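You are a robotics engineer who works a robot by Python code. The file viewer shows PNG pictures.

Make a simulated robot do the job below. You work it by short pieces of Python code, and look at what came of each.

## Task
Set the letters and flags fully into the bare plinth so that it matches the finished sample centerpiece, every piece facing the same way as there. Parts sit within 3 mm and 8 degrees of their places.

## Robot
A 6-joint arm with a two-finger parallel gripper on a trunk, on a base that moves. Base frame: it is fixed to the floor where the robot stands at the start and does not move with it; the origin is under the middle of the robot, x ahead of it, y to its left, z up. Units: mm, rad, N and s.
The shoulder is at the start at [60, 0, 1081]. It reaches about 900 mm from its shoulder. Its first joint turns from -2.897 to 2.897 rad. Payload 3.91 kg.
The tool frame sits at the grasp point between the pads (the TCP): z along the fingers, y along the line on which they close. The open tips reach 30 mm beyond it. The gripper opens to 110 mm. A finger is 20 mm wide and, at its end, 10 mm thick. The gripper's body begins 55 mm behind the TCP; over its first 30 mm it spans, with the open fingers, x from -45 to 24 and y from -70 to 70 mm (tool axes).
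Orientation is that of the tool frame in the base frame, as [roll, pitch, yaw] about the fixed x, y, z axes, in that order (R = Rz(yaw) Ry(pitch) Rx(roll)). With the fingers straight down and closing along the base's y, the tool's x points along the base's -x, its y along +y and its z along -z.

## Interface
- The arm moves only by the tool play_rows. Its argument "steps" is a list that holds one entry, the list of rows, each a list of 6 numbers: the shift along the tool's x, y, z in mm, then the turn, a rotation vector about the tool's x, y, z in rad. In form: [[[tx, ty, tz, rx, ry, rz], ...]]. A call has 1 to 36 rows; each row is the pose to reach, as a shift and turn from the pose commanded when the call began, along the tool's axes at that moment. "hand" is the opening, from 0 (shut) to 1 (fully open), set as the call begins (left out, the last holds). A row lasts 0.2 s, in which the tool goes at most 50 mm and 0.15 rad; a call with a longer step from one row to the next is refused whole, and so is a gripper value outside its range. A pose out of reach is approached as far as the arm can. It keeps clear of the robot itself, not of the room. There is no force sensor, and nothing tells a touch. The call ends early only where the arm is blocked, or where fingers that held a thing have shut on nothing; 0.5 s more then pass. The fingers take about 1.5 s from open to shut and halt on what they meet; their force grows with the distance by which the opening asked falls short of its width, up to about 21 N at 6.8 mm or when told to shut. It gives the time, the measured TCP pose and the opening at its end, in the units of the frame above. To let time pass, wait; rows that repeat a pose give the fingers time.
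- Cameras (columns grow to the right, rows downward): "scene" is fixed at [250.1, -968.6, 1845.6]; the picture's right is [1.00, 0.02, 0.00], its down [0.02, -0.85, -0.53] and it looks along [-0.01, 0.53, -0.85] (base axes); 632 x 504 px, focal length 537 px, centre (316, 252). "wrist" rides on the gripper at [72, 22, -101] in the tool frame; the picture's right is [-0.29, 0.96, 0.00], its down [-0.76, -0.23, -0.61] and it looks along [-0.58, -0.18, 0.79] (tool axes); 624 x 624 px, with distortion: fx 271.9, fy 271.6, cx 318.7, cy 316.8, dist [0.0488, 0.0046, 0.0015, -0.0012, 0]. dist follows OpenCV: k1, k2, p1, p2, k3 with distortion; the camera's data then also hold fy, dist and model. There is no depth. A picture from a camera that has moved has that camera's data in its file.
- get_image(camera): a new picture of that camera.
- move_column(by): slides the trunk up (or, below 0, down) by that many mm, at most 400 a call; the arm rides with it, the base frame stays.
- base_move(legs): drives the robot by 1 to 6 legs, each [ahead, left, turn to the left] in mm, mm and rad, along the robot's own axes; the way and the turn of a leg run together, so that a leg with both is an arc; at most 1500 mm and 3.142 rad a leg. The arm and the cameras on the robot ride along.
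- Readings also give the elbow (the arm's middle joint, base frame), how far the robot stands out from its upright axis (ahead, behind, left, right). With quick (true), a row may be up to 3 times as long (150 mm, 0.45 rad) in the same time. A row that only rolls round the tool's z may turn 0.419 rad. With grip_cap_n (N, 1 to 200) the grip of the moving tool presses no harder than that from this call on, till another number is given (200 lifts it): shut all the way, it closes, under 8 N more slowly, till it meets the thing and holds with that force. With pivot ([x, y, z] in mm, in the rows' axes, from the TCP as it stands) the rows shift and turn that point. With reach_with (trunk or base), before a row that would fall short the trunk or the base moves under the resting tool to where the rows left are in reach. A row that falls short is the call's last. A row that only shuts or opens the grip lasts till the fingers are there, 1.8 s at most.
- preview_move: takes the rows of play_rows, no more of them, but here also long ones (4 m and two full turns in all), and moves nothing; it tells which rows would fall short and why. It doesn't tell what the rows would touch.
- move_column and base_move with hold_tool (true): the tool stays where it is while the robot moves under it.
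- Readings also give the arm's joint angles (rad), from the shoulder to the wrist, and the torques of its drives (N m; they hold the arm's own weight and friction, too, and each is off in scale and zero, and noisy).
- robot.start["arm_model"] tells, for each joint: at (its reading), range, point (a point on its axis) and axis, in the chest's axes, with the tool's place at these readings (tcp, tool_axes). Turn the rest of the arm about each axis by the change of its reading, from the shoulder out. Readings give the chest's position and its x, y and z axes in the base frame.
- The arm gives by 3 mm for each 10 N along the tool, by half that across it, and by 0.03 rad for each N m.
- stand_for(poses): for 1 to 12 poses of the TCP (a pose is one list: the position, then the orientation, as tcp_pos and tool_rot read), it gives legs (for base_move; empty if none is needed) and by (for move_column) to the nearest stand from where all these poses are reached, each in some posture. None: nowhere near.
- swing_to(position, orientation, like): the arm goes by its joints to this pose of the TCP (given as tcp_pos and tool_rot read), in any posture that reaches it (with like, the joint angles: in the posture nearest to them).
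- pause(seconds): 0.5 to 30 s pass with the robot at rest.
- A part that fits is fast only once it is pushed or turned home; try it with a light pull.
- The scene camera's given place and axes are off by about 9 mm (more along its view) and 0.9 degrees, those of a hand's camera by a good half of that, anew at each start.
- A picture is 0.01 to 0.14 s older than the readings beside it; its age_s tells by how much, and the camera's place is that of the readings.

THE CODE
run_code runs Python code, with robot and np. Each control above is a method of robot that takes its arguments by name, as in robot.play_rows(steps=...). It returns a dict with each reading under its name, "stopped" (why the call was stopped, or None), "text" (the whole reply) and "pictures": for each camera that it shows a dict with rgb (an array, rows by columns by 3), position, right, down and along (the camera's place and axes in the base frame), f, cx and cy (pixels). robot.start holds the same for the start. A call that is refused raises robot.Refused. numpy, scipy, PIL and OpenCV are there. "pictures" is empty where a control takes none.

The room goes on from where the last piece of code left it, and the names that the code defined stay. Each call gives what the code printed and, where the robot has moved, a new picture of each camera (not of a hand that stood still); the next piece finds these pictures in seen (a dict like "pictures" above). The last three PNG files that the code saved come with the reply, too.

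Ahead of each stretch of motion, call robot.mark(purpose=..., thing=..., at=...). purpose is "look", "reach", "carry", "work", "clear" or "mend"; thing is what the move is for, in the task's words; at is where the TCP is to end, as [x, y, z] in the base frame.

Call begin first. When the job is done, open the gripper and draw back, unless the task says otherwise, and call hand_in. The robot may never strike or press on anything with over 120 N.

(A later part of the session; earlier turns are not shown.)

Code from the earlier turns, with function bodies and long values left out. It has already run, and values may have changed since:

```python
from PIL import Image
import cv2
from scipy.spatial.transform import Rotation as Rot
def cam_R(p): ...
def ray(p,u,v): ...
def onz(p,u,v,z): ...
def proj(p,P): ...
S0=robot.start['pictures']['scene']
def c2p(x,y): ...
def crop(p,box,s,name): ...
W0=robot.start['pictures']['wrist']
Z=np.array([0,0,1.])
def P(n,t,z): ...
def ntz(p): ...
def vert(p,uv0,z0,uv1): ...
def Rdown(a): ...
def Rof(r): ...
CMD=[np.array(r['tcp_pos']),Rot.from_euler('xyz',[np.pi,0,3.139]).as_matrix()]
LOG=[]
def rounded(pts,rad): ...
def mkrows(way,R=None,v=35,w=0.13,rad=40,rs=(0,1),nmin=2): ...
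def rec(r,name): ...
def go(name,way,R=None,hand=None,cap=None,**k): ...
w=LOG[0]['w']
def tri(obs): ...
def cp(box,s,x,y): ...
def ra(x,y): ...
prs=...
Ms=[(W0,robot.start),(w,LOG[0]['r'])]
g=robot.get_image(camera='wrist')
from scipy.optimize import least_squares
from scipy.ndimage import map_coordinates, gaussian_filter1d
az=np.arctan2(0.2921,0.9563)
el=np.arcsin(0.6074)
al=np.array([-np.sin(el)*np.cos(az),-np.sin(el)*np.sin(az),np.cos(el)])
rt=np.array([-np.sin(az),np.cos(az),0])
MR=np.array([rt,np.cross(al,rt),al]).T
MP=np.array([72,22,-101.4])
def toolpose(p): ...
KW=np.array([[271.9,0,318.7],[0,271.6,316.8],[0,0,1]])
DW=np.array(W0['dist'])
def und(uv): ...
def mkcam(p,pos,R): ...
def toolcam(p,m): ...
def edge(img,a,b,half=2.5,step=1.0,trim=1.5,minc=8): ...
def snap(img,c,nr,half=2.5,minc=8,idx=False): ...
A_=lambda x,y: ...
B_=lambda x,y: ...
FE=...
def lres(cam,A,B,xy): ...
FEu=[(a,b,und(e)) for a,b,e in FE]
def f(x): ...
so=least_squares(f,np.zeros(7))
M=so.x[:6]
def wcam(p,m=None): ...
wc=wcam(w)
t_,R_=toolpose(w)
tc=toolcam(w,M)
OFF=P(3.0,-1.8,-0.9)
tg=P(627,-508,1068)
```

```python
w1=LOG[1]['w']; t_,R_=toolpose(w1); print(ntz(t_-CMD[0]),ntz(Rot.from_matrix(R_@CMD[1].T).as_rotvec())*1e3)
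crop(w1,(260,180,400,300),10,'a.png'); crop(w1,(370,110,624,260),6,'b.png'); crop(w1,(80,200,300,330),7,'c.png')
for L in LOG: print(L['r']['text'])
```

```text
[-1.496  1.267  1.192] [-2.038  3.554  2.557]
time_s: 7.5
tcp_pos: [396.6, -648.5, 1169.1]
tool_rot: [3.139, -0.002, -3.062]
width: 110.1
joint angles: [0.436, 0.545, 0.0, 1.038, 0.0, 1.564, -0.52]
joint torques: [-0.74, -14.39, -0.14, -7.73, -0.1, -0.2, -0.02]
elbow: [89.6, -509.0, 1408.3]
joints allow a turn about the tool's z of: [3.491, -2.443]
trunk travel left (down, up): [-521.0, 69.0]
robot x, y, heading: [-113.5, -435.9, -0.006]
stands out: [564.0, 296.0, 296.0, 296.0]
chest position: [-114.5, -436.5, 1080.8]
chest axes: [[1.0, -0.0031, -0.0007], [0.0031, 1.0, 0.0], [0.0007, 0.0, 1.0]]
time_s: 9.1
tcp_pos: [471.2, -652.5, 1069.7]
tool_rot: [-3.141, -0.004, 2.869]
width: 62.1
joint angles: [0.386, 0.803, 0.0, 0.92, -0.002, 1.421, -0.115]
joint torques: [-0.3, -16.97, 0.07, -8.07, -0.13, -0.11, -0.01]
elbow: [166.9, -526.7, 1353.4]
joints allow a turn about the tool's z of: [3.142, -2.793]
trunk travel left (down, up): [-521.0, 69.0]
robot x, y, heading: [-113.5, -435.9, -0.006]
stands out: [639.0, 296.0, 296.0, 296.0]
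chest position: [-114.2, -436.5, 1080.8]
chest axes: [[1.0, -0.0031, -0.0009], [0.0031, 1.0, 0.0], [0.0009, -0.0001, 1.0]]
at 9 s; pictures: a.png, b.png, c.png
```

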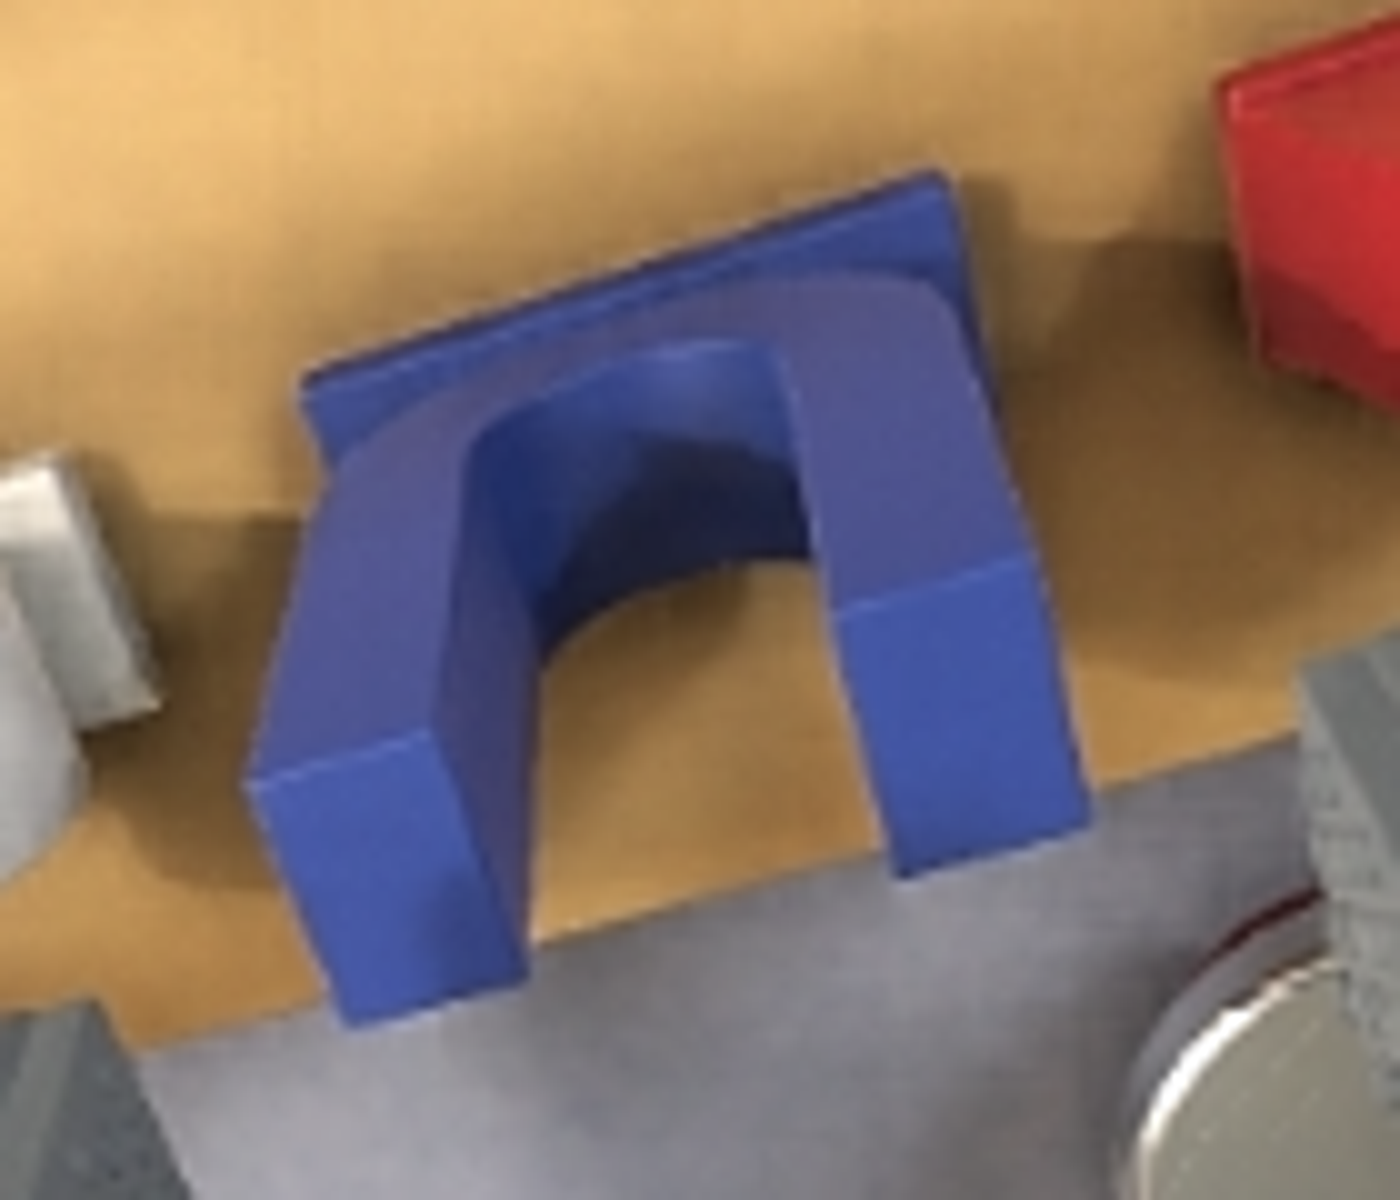

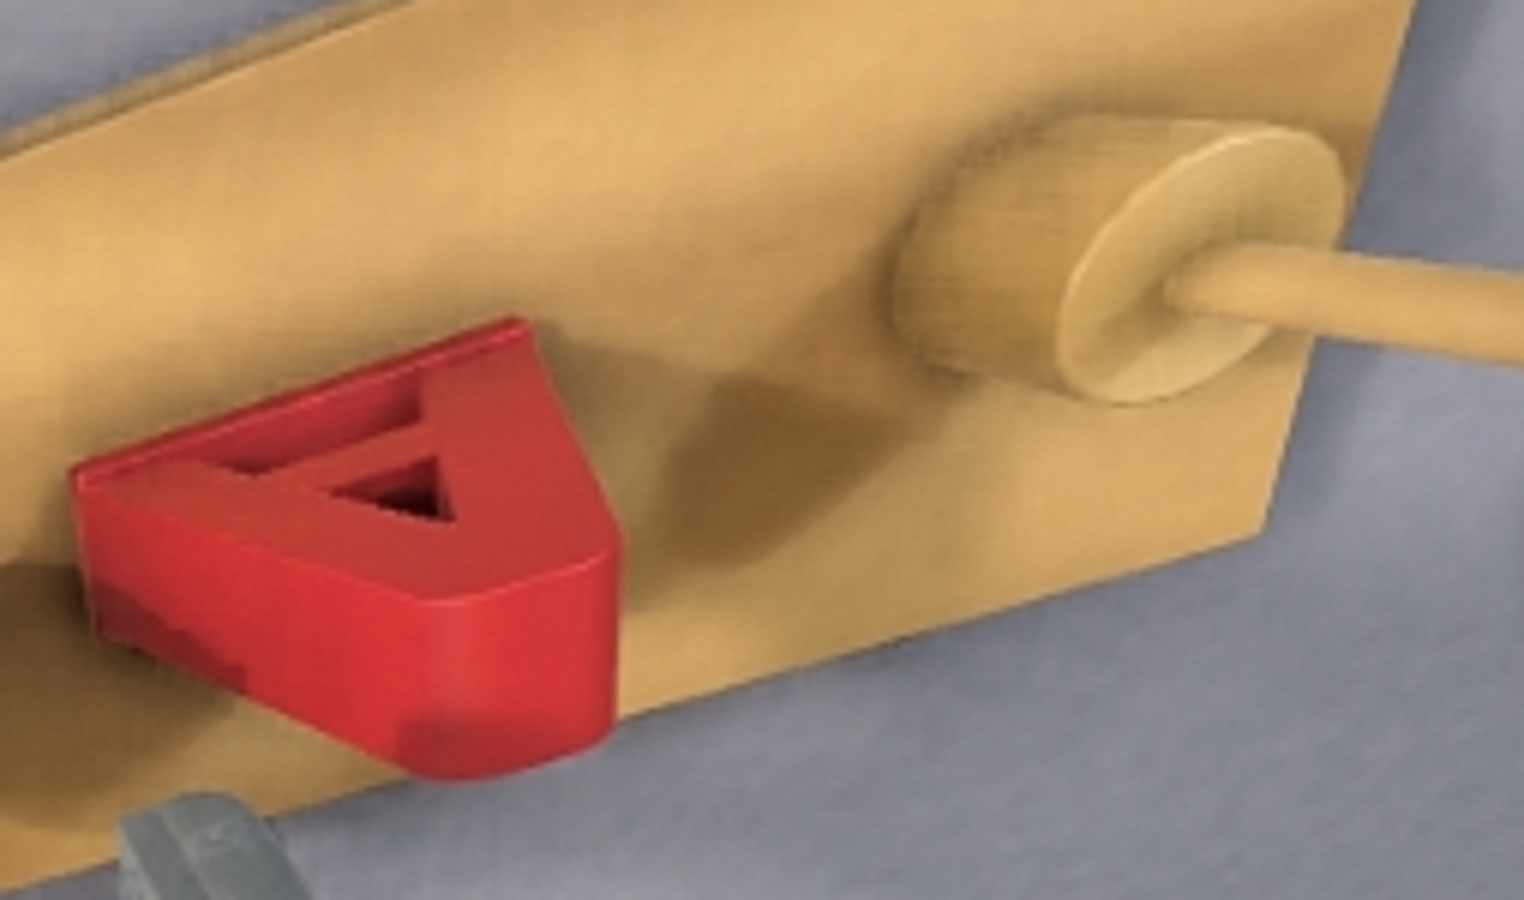

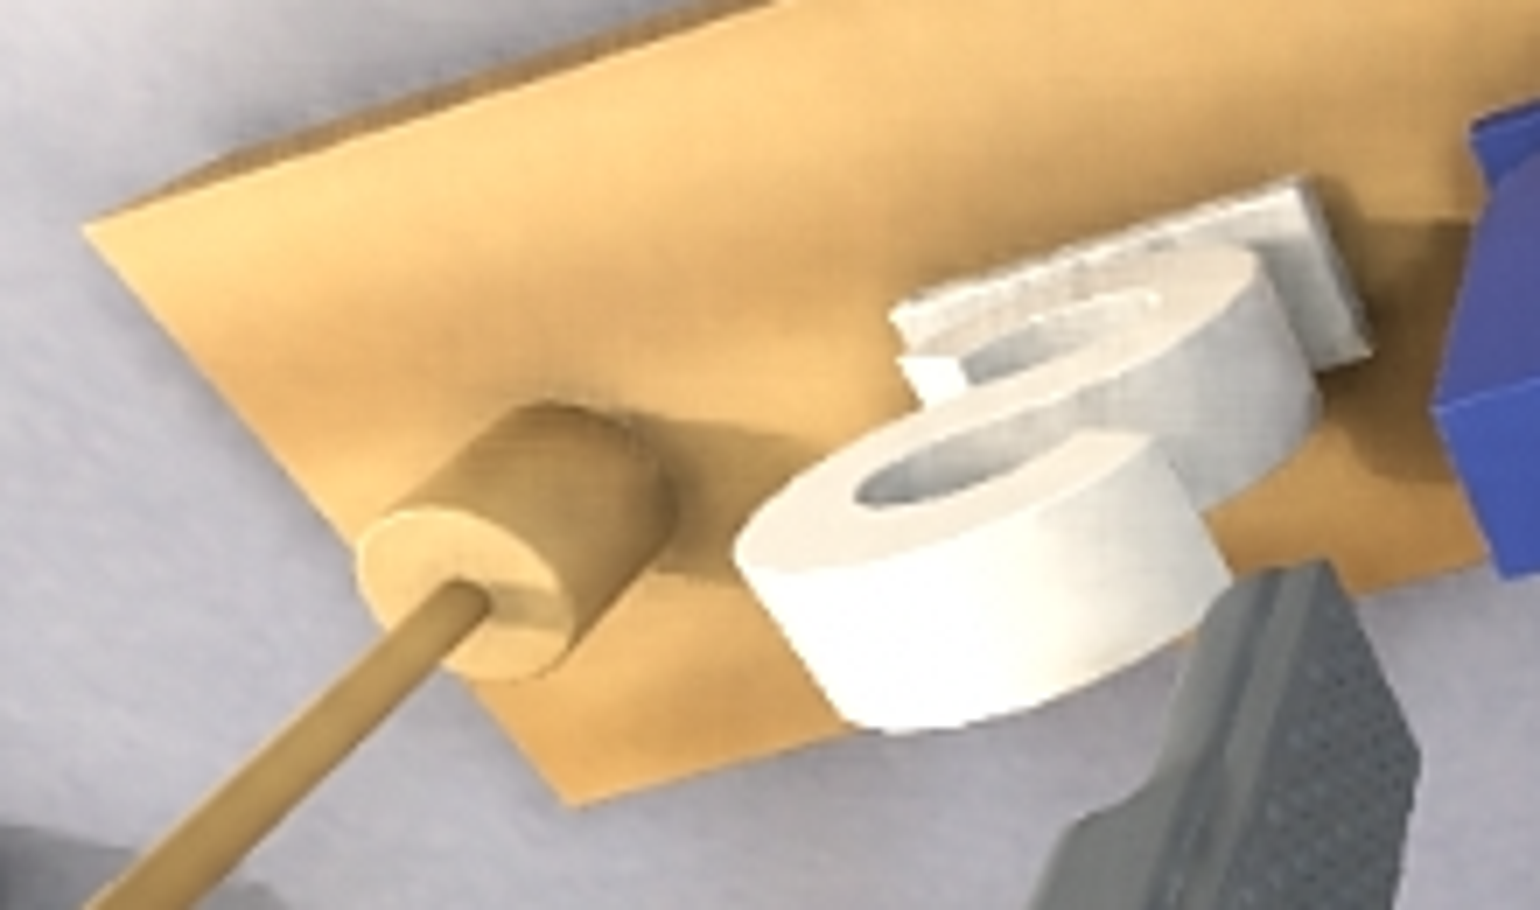

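```python
PAR={}; PRI={}; OBS={}
def par(k,v,s=None):
    PAR[k]=float(v); PRI[k]=(float(v),s if s else 1e3)
for i,k in enumerate(['mx','my','mz']): par(k,0,5); PAR[k]=M[i]
for i,k in enumerate(['ma','mb','mc']): par(k,0,9)
for k,v in dict(rn=627,rt=-508,ra=0,rz=935,rL=380,rW=90,Un=629,Ut=-508,Ua=0,UH=75,UW=50,UT=18,Uarm=12,UbW=52,UbT=22,pn=482,pt=-212,pa=-2,pz=940,pL=270,pW=80,hn=-8,hp=66,hl=19,hw=11,fn=24,ft=118,fs=9,fx=9.7).items(): par(k,v)
par('fz',30,0.7); par('fy',0,0.4); par('fx2',9.7,1); par('UbH',5,2); par('eb',0,0.3)
def viewpars(i,sp=0.5,sr=1.5):
    for k in 'xyz': par(f'v{i}{k}',0,sp)
    for k in 'abc': par(f'v{i}{k}',0,sr)
    LOG[i]['tp']=toolpose(LOG[i]['w'])
def vtool(q,i):
    t,R=LOG[i]['tp']; return t+np.array([q[f'v{i}{k}'] for k in 'xyz']),Rot.from_rotvec(np.array([q[f'v{i}{k}'] for k in 'abc'])/1e3).as_matrix()@R
def mount(q): return MP+[q['mx'],q['my'],q['mz']],Rot.from_rotvec(np.array([q['ma'],q['mb'],q['mc']])/1e3).as_matrix()@MR
def vcam(q,i):
    mp,mr=mount(q)
    if i is None: return mkcam(w,mp,mr)
    t,R=vtool(q,i); return mkcam(LOG[i]['w'],t+R@mp,R@mr)
def loc(q,o,a,b,z):
    c,s=np.cos(np.radians(q[o+'a'])),np.sin(np.radians(q[o+'a'])); return P(q[o+'n']+c*a-s*b,q[o+'t']+s*a+c*b,z)
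def rk(a,b): return lambda q:loc(q,'r',a*q['rW']/2,b*q['rL']/2,q['rz'])
def pl(a,b,o='p'): return lambda q:loc(q,o,a*q['pW']/2,b*q['pL']/2,q['pz'])
def ph(k,a,b,o='p'): return lambda q:loc(q,o,q['hn']+a*q['hw']/2,k*q['hp']+b*q['hl']/2,q['pz'])
def pf(k,a,b,o='p'): return lambda q:loc(q,o,q['fn']+a*q['fs']/2,k*q['ft']+b*q['fs']/2,q['pz'])
def ut(a,b,inner=0,dz=0): return lambda q:loc(q,'U',a*q['UT']/2,b*(q['UW']/2-inner*q['Uarm']),q['rz']+q['UH']-dz)
def ub(a,b,top): return lambda q:loc(q,'U',a*q['UbT']/2,b*q['UbW']/2,q['rz']+top*q['UbH'])
def fg(a,b,wd,tip): return lambda q:np.array([a*(q['fx'] if tip else q['fx2']),b*(wd/2+q['fy']),q['fz'] if tip else -20])
def addobs(name,i,A,B,pts,sig=0.2,img=None):
    if len(pts)<3: print('few',name,i); return
    xy=und(pts)
    for _ in range(2):
        vx,vy,x0,y0=cv2.fitLine((xy*272).astype(np.float32),cv2.DIST_HUBER,0.3,0.001,0.001).ravel(); e=(xy*272-[x0,y0])@[-vy,vx]; k=np.abs(e)<0.6
        if k.sum()<3: print('bad',name,i); return
        xy=xy[k]; pts=pts[k]
    c=xy.mean(0); d=np.linalg.svd(xy-c)[2][0]; s=((xy-c)@d).std()
    OBS[(name,i)]=dict(i=i,A=A,B=B,xy=np.array([c-s*d,c+s*d]),sig=np.hypot(sig,0.3/np.sqrt(len(xy)/2)),pts=pts)
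def resid(q,obs):
    cams={}; out=[]
    for o in obs:
        if o['i'] not in cams: c=vcam(q,o['i']); cams[o['i']]=(c['position'],cam_R(c))
        p_,R=cams[o['i']]; a=(o['A'](q)-p_)@R; b=(o['B'](q)-p_)@R
        l=np.array([a[1]*b[2]-a[2]*b[1],a[2]*b[0]-a[0]*b[2],a[0]*b[1]-a[1]*b[0]]); l/=np.hypot(l[0],l[1]); out.append((o['xy']@l[:2]+l[2])*272/o['sig'])
    return np.concatenate(out)
SD={}
def solve(keys=None,obs=None,show=None):
    keys=list(PAR) if keys is None else keys; names=list(OBS) if obs is None else obs; ob=[OBS[k] for k in names]
    m=np.array([PRI[k][0] for k in keys]); s=np.array([PRI[k][1] for k in keys])
    def f(x):
        q=dict(PAR); q.update(zip(keys,x)); e=resid(q,ob); e=np.sign(e)*np.sqrt(8*(np.sqrt(1+e*e/4)-1)); return np.r_[e,(x-m)/s]
    x=np.array([PAR[k] for k in keys])
    def jac(x):
        f0=f(x); return np.array([(f(x+1e-3*e)-f0)/1e-3 for e in np.eye(len(x))]).T
    so=least_squares(f,x,jac=jac,method='lm',max_nfev=15,xtol=1e-6,ftol=1e-4); PAR.update(zip(keys,so.x)); SD.update(zip(keys,np.sqrt(np.diag(np.linalg.inv(so.jac.T@so.jac)))))
    e=resid(PAR,ob).reshape(-1,2); print('cost',round(so.cost,1),'n',e.size,'big',[(k,v.round(1).tolist()) for k,v in zip(names,e) if np.abs(v).max()>2.5])
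    print(', '.join(f'{k}={PAR[k]:.2f}±{SD[k]:.2f}' for k in keys if (show is None or any(k.startswith(s_) for s_ in show))))
def man(name,i,A,B,a,b,vi=None,**k): addobs(name,i,A,B,edge(LOG[i if vi is None else vi]['w']['rgb'],a,b,**k))
def auto(name,i,A,B,f0=0,f1=1,half=2.5,vi=None,minc=6,sig=0.2,mask=None,trim=1.5):
    c=vcam(PAR,i); a,b=A(PAR),B(PAR); s=np.linspace(f0,f1,600); uv=proj(c,a+s[:,None]*(b-a)); L=np.r_[0,np.cumsum(np.linalg.norm(np.diff(uv,axis=0),axis=1))]
    ss=np.arange(trim,min(L[-1],5000)-trim,1.0)
    if len(ss)<3: print('short',name); return
    cc=np.c_[np.interp(ss,L,uv[:,0]),np.interp(ss,L,uv[:,1])]; tg=np.gradient(cc,axis=0); tg/=np.linalg.norm(tg,axis=1)[:,None]
    k=(cc.min(1)>4)&(cc.max(1)<619)
    if mask is not None: k&=mask[np.clip(cc[:,1].round().astype(int),0,623),np.clip(cc[:,0].round().astype(int),0,623)]
    if k.sum()<3: return
    addobs(name,i,A,B,snap(LOG[i if vi is None else vi]['w']['rgb'],cc[k],np.c_[-tg[k,1],tg[k,0]],half,minc),sig)
viewpars(0); viewpars(1)
a1=lambda x,y:cp((260,180),10,x,y); b1=lambda x,y:cp((370,110),6,x,y); c1=lambda x,y:cp((80,200),7,x,y); b0=lambda x,y:cp((470,30),7,x,y); c0=lambda x,y:cp((110,190),6,x,y)
for j,(a,b,e) in enumerate(FE): addobs(f'f110_{j}',None,fg(a[0]/10,a[1],110.1,a[2]>0),fg(b[0]/10,b[1],110.1,b[2]>0),e,0.4)
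man('rf',1,rk(-1,-1),rk(-1,1),c1(200,195),c1(770,8),half=1.5); man('rl',1,rk(-1,-1),rk(1,-1),c1(85,236),c1(345,535)); man('rb',1,rk(1,-1),rk(1,1),c1(580,806),c1(840,735)); man('rb2',1,rk(1,-1),rk(1,1),b1(630,718),b1(1260,535)); man('rr',1,rk(-1,1),rk(1,1),b1(1268,525),b1(1312,350))
man('rf',0,rk(-1,-1),rk(-1,1),c0(370,110),c0(1190,166),half=1.5); man('rf2',0,rk(-1,-1),rk(-1,1),A_(10,88),A_(510,112),half=1.5); man('rl',0,rk(-1,-1),rk(1,-1),c0(362,115),c0(455,460)); man('rb',0,rk(1,-1),rk(1,1),c0(490,527),c0(800,546)); man('rb2',0,rk(1,-1),rk(1,1),A_(5,555),A_(260,568)); man('rr',0,rk(-1,1),rk(1,1),A_(520,118),A_(465,240))
man('u1',1,ut(-1,-1),ut(1,-1),a1(248,790),a1(345,1028)); man('u2',1,ut(1,-1),ut(1,1),a1(350,1030),a1(528,985)); man('u3',1,ut(1,-1),ut(1,1),a1(895,882),a1(1095,825)); man('u4',1,ut(-1,1),ut(1,1),a1(1033,555),a1(1097,822)); man('u5',1,ut(-1,1,1),ut(1,1,1),a1(832,612),a1(895,880))
man('u6',1,ut(-1,-1),ut(-1,1),a1(255,785),a1(428,733),minc=2); man('u7',1,ut(-1,-1),ut(-1,1),a1(838,610),a1(1030,552),minc=2); man('u8',1,ut(-1,-1),ut(-1,-1,0,40),a1(248,780),a1(322,500)); man('u9',1,ut(1,-1,1),ut(1,-1,1,40),a1(530,980),a1(541,680))
man('ub',1,ub(-1,-1,0),ub(-1,1,0),a1(305,378),a1(935,168))
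man('u1',0,ut(-1,-1),ut(1,-1),ra(822,832),ra(826,728)); man('u2',0,ut(1,-1),ut(1,1),ra(826,728),ra(750,724)); man('u3',0,ut(1,-1),ut(1,1),ra(592,715),ra(510,712)); man('u4',0,ut(-1,1),ut(1,1),ra(510,712),ra(500,817)); man('u10',0,ut(-1,-1,1),ut(1,-1,1),ra(745,828),ra(750,724)); man('ub',0,ub(-1,-1,0),ub(-1,1,0),ra(535,1025),ra(830,1042))
man('pf',0,pl(-1,-1),pl(-1,1),b0(500,142),b0(1060,166)); man('pl',0,pl(-1,-1),pl(1,-1),b0(497,146),b0(152,930)); man('pb',0,pl(1,-1),pl(1,1),b0(155,934),b0(1060,985))
SQ=[(-1,-1),(-1,1),(1,1),(1,-1)]
for nm,fn_,cs in (('h-1',ph,[(838,425),(1025,432),(952,548),(770,543)]),('g-1',pf,[(335,735),(397,737),(360,816),(300,812)])):
    for j in range(4): man(f'{nm}_{j}',0,fn_(-1,*SQ[j]),fn_(-1,*SQ[(j+1)%4]),b0(*cs[j]),b0(*cs[(j+1)%4]),half=1.5)
solve()
def fingers(vi,wd,f1=0.6):
    for b in(-1,1):
        auto(f'f{vi}t{b}',None,fg(1,b,wd,1),fg(-1,b,wd,1),.1,.9,vi=vi,sig=.4); auto(f'f{vi}s{b}',None,fg(-1,b,wd,1),fg(-1,b,wd,0),.05,f1,vi=vi,sig=.4)
fingers(1,62.1); auto('rf2',1,rk(-1,-1),rk(-1,1),.6,.98,half=1.2); auto('rr2',1,rk(-1,1),rk(1,1),.05,.5)
solve()
def showobs(vi,box,s,name='a.png',extra=[],keys=None):
    im=cv2.resize(LOG[vi]['w']['rgb'][box[1]:box[3],box[0]:box[2]],None,fx=s,fy=s,interpolation=cv2.INTER_CUBIC)
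    tr=lambda uv:(((np.array(uv)-box[:2]+.5)*s-.5)*16).round().astype(np.int32)
    for k,o in OBS.items():
        if (keys is None and o['i']==vi) or (keys is not None and k in keys):
            for p_ in tr(o['pts']): cv2.circle(im,tuple(map(int,p_)),20,(0,255,0),-1,cv2.LINE_AA,4)
    for uv in extra: cv2.polylines(im,[tr(uv)],False,(255,0,255),1,cv2.LINE_AA,4)
    Image.fromarray(im).save(name)
showobs(1,(60,20,624,400),3)
```

```text
cost 18.7 n 88 big [(('pf', 0), [3.5, 3.3])]
mx=-3.02±0.57, my=-7.76±0.49, mz=3.96±1.16, ma=-1.84±1.79, mb=10.35±3.11, mc=-0.32±3.59, rn=625.55±1.02, rt=-508.67±0.67, ra=-0.22±0.20, rz=938.46±2.03, rL=377.27±2.31, rW=89.09±0.55, Un=625.20±1.01, Ut=-508.57±0.41, Ua=-0.21±0.24, UH=78.38±1.41, UW=47.79±0.43, UT=17.67±0.20, Uarm=12.09±0.13, UbW=52.00±1000.00, UbT=20.14±1.21, pn=488.02±16.51, pt=-113.13±541.47, pa=-1.98±0.26, pz=953.18±832.87, pL=492.20±673.68, pW=76.10±202.37, hn=-11.18±29.73, hp=180.57±394.83, hl=21.78±57.92, hw=10.46±27.81, fn=19.06±50.69, ft=228.98±344.51, fs=8.31±22.09, fx=9.89±0.30, fz=29.92±0.69, fy=0.16±0.38, fx2=9.70±0.13, UbH=5.00±2.00, eb=0.00±0.30, v0x=-0.50±0.45, v0y=-0.05±0.42, v0z=-0.43±0.47, v0a=0.50±1.24, v0b=1.16±1.33, v0c=-0.17±1.16, v1x=0.51±0.45, v1y=0.05±0.42, v1z=0.43±0.47, v1a=-0.12±1.18, v1b=-0.65±1.35, v1c=0.12±1.18
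cost 14.0 n 100 big []
mx=-2.68±0.33, my=-7.68±0.40, mz=3.30±0.91, ma=-2.12±1.51, mb=10.39±2.48, mc=-0.16±2.96, rn=625.25±0.89, rt=-508.53±0.57, ra=-0.24±0.17, rz=938.91±1.90, rL=377.56±2.27, rW=89.11±0.55, Un=624.88±0.91, Ut=-508.51±0.40, Ua=-0.22±0.22, UH=78.47±1.30, UW=47.82±0.41, UT=17.68±0.19, Uarm=12.10±0.13, UbW=52.00±1000.00, UbT=20.15±1.09, pn=489.87±15.93, pt=-69.67±535.19, pa=-1.99±0.23, pz=968.00±830.63, pL=594.57±656.80, pW=72.27±200.74, hn=-10.88±30.23, hp=234.69±387.65, hl=20.81±57.80, hw=9.99±27.74, fn=18.00±49.99, ft=280.93±336.30, fs=7.94±22.04, fx=9.82±0.27, fz=29.94±0.69, fy=0.44±0.19, fx2=9.74±0.11, UbH=5.00±2.00, eb=0.00±0.30, v0x=-0.49±0.45, v0y=-0.01±0.42, v0z=-0.41±0.46, v0a=0.62±1.23, v0b=1.16±1.32, v0c=-0.23±1.13, v1x=0.50±0.45, v1y=0.01±0.42, v1z=0.41±0.46, v1a=0.03±1.14, v1b=-0.50±1.32, v1c=0.21±1.16
at 9 s; pictures: a.png
```

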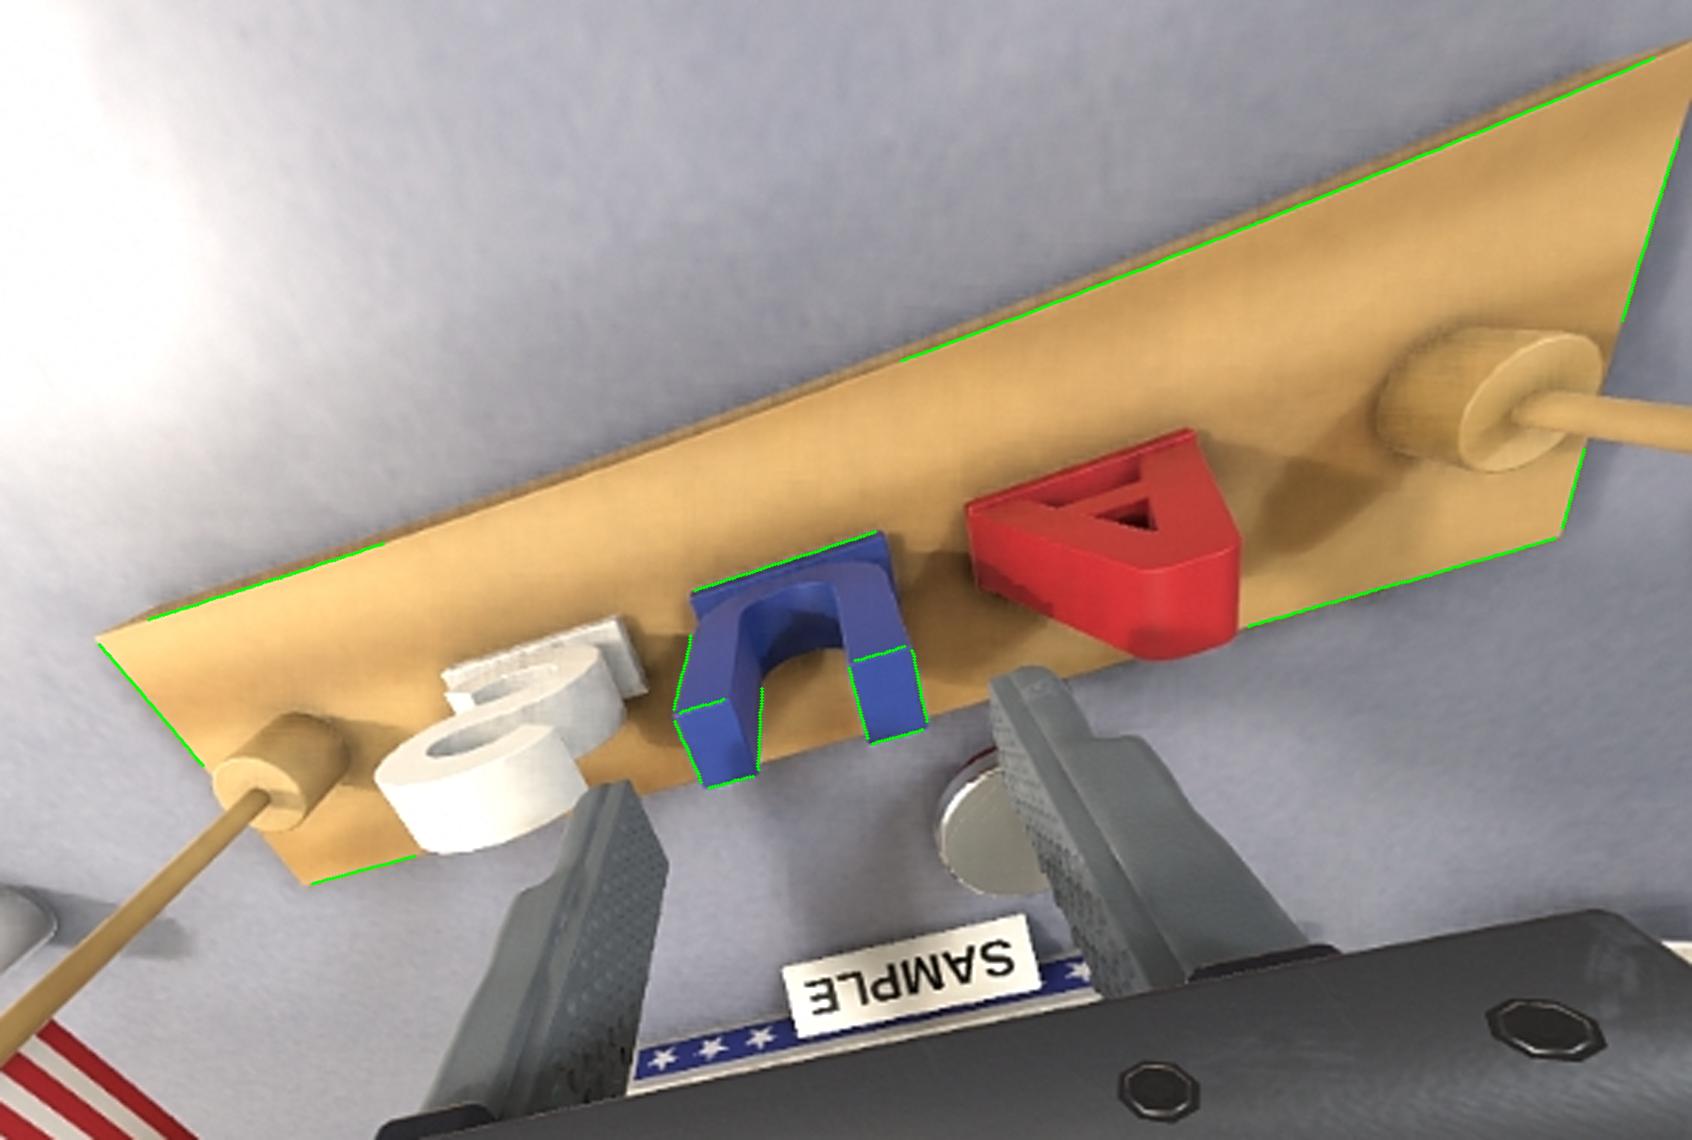

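```python
par('pz',942,4); par('pL',270,10); PAR.update(pt=-212,hp=66,ft=118,pW=80,pn=486)
tg=P(626.3,-509.7,1002)
robot.mark(purpose="reach",thing="letter U",at=tg.tolist())
r=go('atU',[tg],Rdown(179.7),hand=58/110,v=25)
def act(i=-1):
    t_,R_=toolpose(LOG[i]['w']); print('act',ntz(t_),'d',ntz(t_-LOG[i]['cp']),ntz(Rot.from_matrix(R_@LOG[i]['cR'].T).as_rotvec())*1e3)
act()
```

```text
rows 4
2 atU stopped None cmd [ 626.3 -509.7 1002. ] meas-cmd [-0.93   0.554  2.8  ] rot mrad [-0.593  0.004 -3.067] w 58.2 
 q [0.391, 0.862, 0.0, 1.018, 0.0, 1.26, -0.12] tau [-0.79, -17.48, -0.14, -7.07, -0.04, -0.2, 0.0] trunk [-521.0, 69.0]
act [ 625.197 -507.737 1004.884] d [-1.103  1.963  2.884] [-0.007 -1.166 -0.34 ]
at 10 s; pictures: scene, wrist
```

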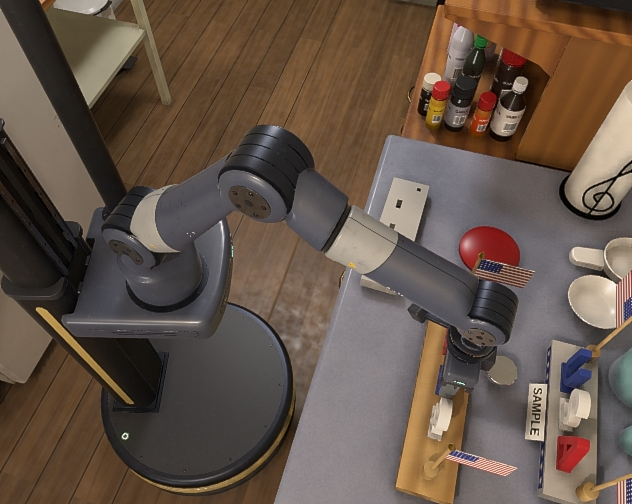

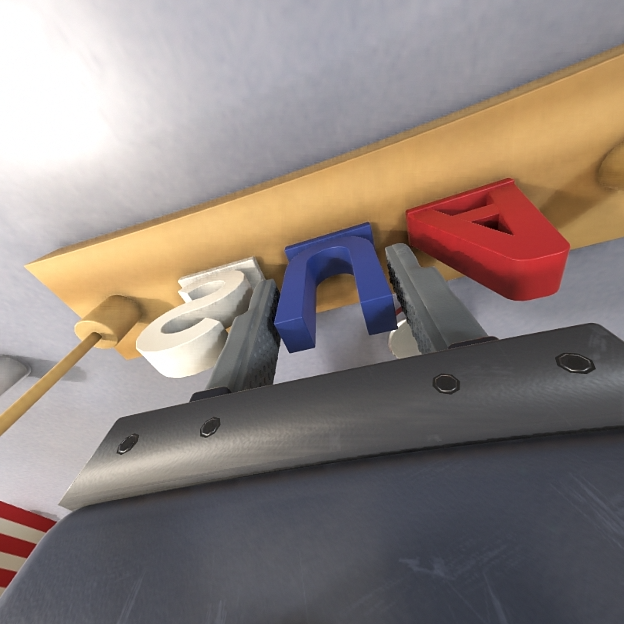

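```python
def viewpars(i,sp=0.45,sr=1.3):
    for k in 'xyz': par(f'v{i}{k}',0,sp)
    for k in 'abc': par(f'v{i}{k}',0,sr)
    t,R=toolpose(LOG[i]['w']); LOG[i]['tp']=((t+LOG[i]['p'])/2,Rot.from_matrix([R,LOG[i]['R']]).mean().as_matrix())
for i in range(3): viewpars(i)
def uobs(i,half=2.5,ut=ut,ub=ub,vi=None,tag=''):
    k=dict(half=half,vi=vi)
    auto(tag+'u1',i,ut(-1,-1),ut(1,-1),**k); auto(tag+'u2',i,ut(1,-1),ut(1,1),0,.25,**k); auto(tag+'u3',i,ut(1,-1),ut(1,1),.75,1,**k); auto(tag+'u4',i,ut(-1,1),ut(1,1),**k); auto(tag+'u5',i,ut(-1,1,1),ut(1,1,1),**k)
    auto(tag+'u6',i,ut(-1,-1),ut(-1,1),0,.25,minc=2,**k); auto(tag+'u7',i,ut(-1,-1),ut(-1,1),.75,1,minc=2,**k); auto(tag+'u8',i,ut(-1,-1),ut(-1,-1,0,45),**k); auto(tag+'u9',i,ut(1,-1,1),ut(1,-1,1,45),**k); auto(tag+'u11',i,ut(-1,1),ut(-1,1,0,35),**k); auto(tag+'ub',i,ub(-1,-1,0),ub(-1,1,0),.05,.95,**k)
def robs(i,half=2.5):
    auto('rf',i,rk(-1,-1),rk(-1,1),.1,.45,half=half); auto('rf2',i,rk(-1,-1),rk(-1,1),.55,.9,half=half)
uobs(2); robs(2,2); auto('rl',2,rk(-1,-1),rk(1,-1),0,.5); auto('rb2',2,rk(1,-1),rk(1,1),.86,.95)
solve(show=['m','r','U','v2','f'])
showobs(2,(0,20,624,400),3)
def rel(i,X):
    t,R=vtool(PAR,i); return (X-t)@R
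print(ntz(vtool(PAR,2)[0]),rel(2,loc(PAR,'U',0,0,PAR['rz'])))
```

```text
few u2 2
few u3 2
cost 36.5 n 126 big [(('u1', 2), [0.4, 10.8])]
mx=-2.79±0.32, my=-7.79±0.33, mz=3.29±0.90, ma=-2.32±1.18, mb=11.51±2.05, mc=-1.05±2.64, rn=625.15±0.59, rt=-507.97±0.42, ra=-0.23±0.15, rz=937.87±1.27, rL=378.90±1.42, rW=89.39±0.36, Un=624.49±0.56, Ut=-508.11±0.28, Ua=-0.17±0.18, UH=79.76±0.60, UW=47.65±0.25, UT=17.60±0.12, Uarm=12.06±0.08, UbW=52.00±1000.00, UbT=19.61±0.56, fn=19.59±0.30, ft=117.24±5.01, fs=8.63±0.20, fx=9.81±0.27, fz=29.94±0.69, fy=0.42±0.18, fx2=9.71±0.11, UbH=5.00±2.00, v2x=0.17±0.31, v2y=-0.38±0.29, v2z=0.16±0.38, v2a=-0.76±0.98, v2b=-0.49±1.08, v2c=-0.23±0.87
[ 625.546 -508.765 1005.006] [ 1.147  0.71  67.138]
at 10 s; pictures: a.png
```

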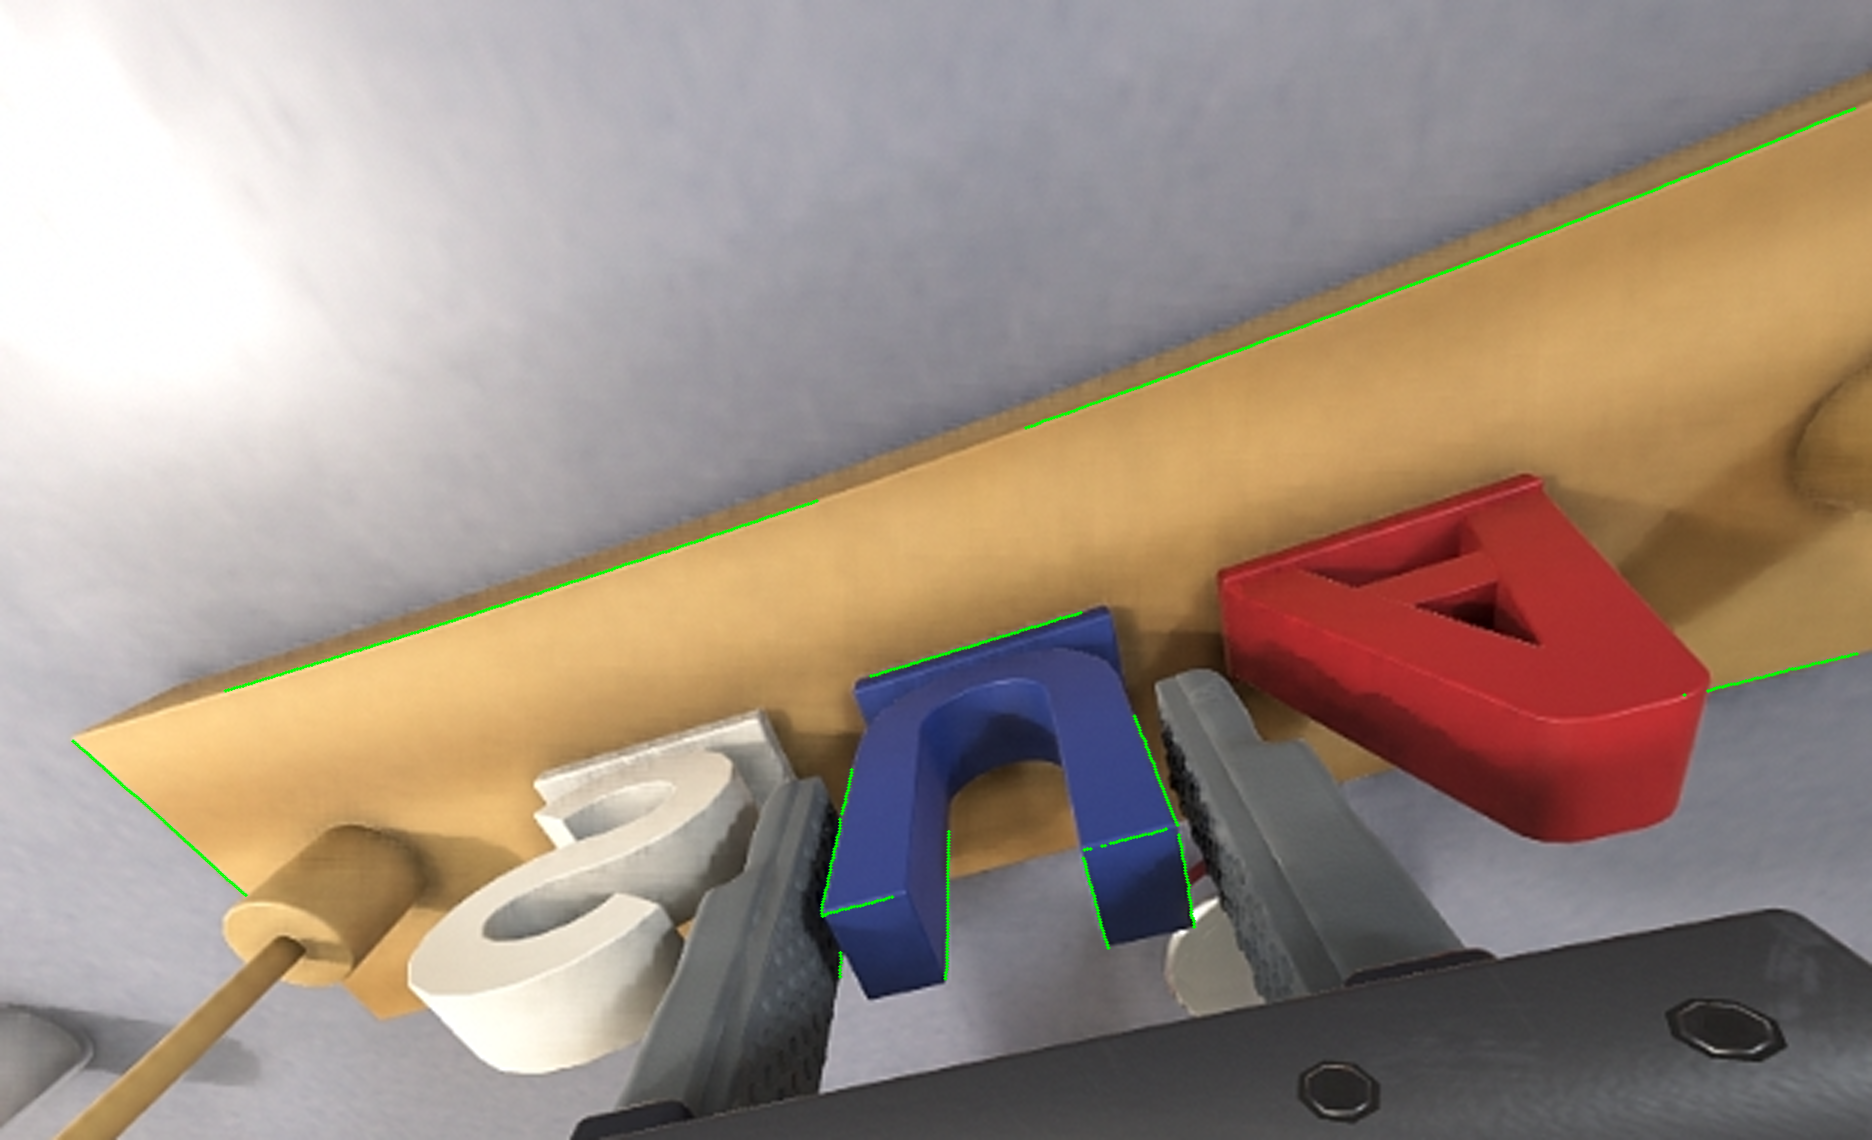

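```python
del OBS[('u1',2)]
def grip(name,hand,**kw):
    r=robot.play_rows(steps=[[[0,0,0,0,0,0]]],hand=hand,**kw); rec(r,name); return r
r=grip('gU',0); act()
tg=CMD[0]+42*Z
robot.mark(purpose="carry",thing="letter U",at=tg.tolist())
r=go('liftU',[tg],v=16); act()
crop(LOG[-1]['w'],(240,150,440,370),6,'a.png')
```

```text
3 gU stopped None cmd [ 626.3 -509.7 1002. ] meas-cmd [-0.859  0.676  2.8  ] rot mrad [-2.593  0.012  0.933] w 47.4 
 q [0.391, 0.864, 0.0, 1.016, 0.0, 1.262, -0.126] tau [-0.29, -17.05, -0.16, -6.65, -0.13, -0.15, -0.06] trunk [-521.0, 69.0]
act [ 626.342 -508.597 1003.366] d [0.042 1.103 1.366] [-2.83  -0.04   6.206]
rows 4
4 liftU stopped None cmd [ 626.3 -509.7 1044. ] meas-cmd [-0.657  1.457  1.4  ] rot mrad [-2.584  2.011  1.936] w 47.4 
 q [0.391, 0.82, 0.0, 0.962, -0.002, 1.36, -0.126] tau [-0.28, -17.75, -0.06, -8.12, 0.03, -0.06, -0.07] trunk [-521.0, 69.0]
act [ 624.913 -508.552 1044.45 ] d [-1.387  1.148  0.45 ] [-1.117  3.825  5.391]
at 13 s; pictures: scene, wrist, a.png
```

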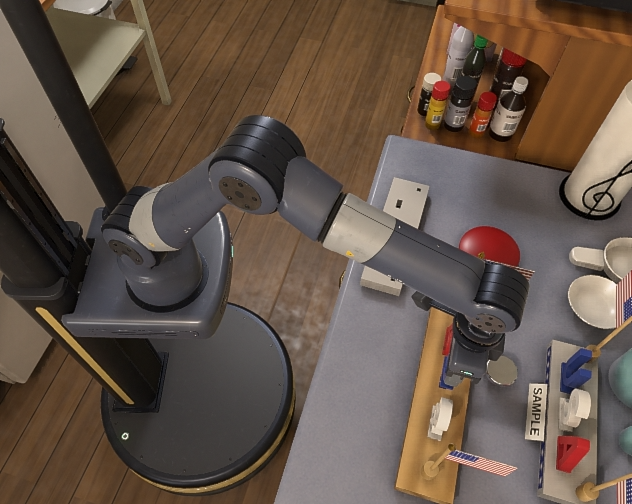

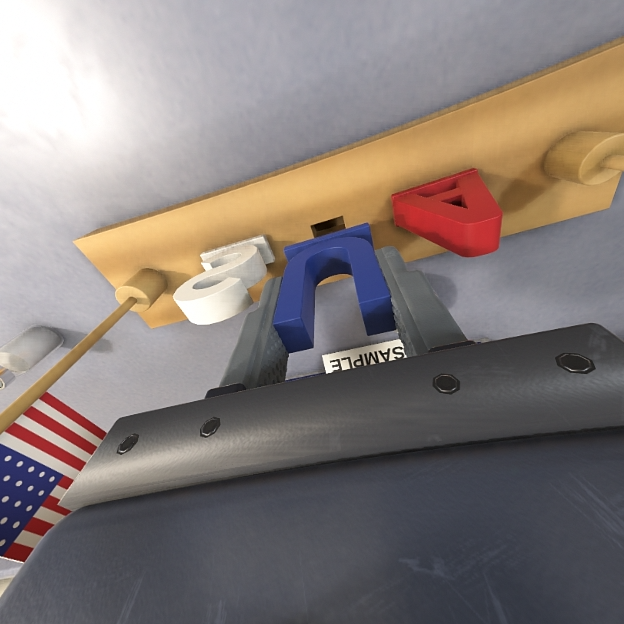

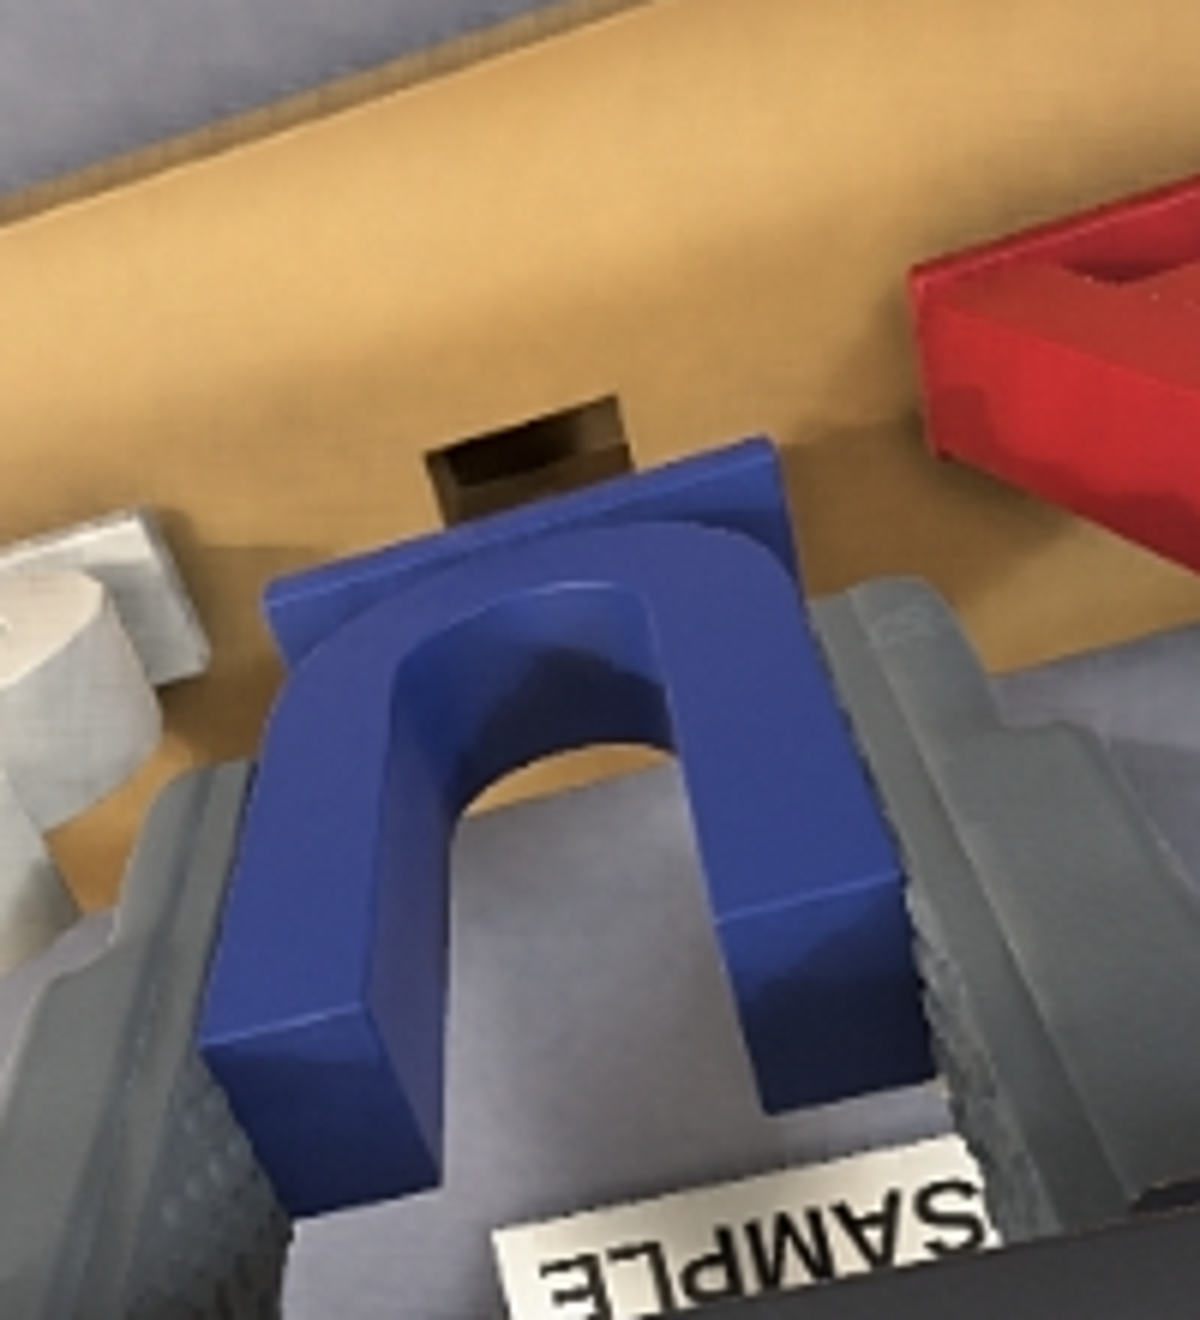

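```python
tg=P(478,-152,1050)
robot.mark(purpose="carry",thing="letter U",at=tg.tolist())
r=go('hovU',[P(500,-470,1062),tg],Rdown(178),v=45,rad=90); act()
```

```text
rows 12
5 hovU stopped None cmd [ 478. -152. 1050.] meas-cmd [-1.209  2.064  1.6  ] rot mrad [2.656 1.916 5.601] w 47.4 
 q [-0.34, 0.641, 0.0, 1.25, 0.003, 1.25, 0.63] tau [-0.87, -15.7, -0.04, -7.63, -0.04, -0.01, -0.01] trunk [-521.0, 69.0]
act [ 476.268 -148.979 1050.373] d [-1.732  3.021  0.373] [ 3.505 -0.803  7.135]
at 16 s; pictures: scene, wrist
```

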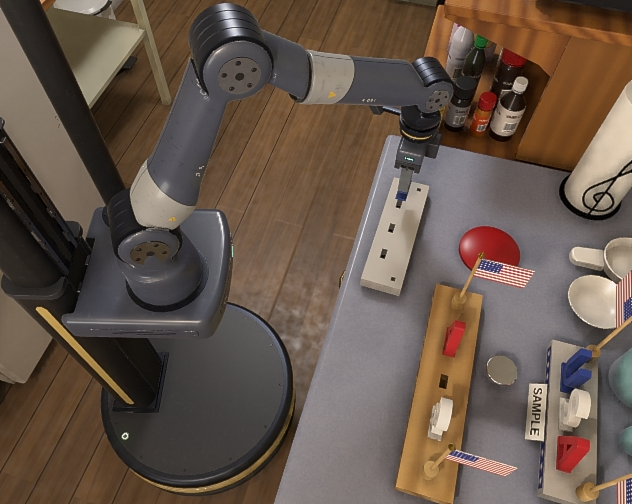

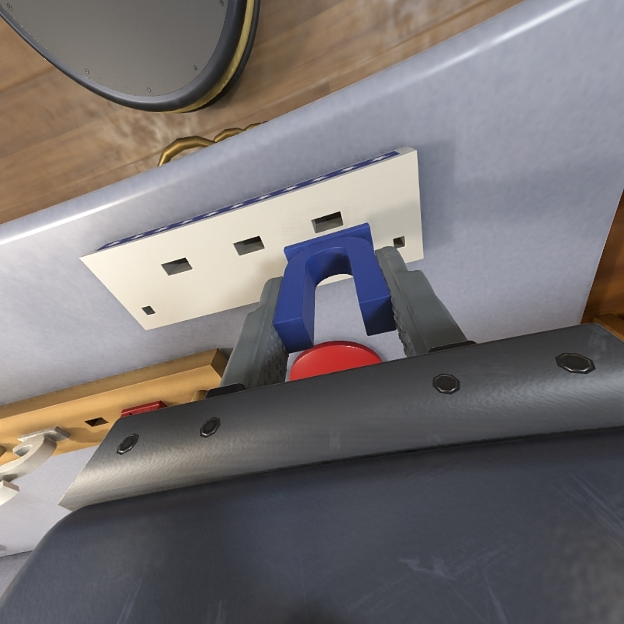

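```python
w5=LOG[5]['w']
crop(w5,(70,190,280,340),7,'a.png'); crop(w5,(270,135,440,285),9,'b.png'); crop(LOG[5]['s'],(370,150,440,240),12,'c.png')
```

```text
at 16 s; pictures: a.png, b.png, c.png
```

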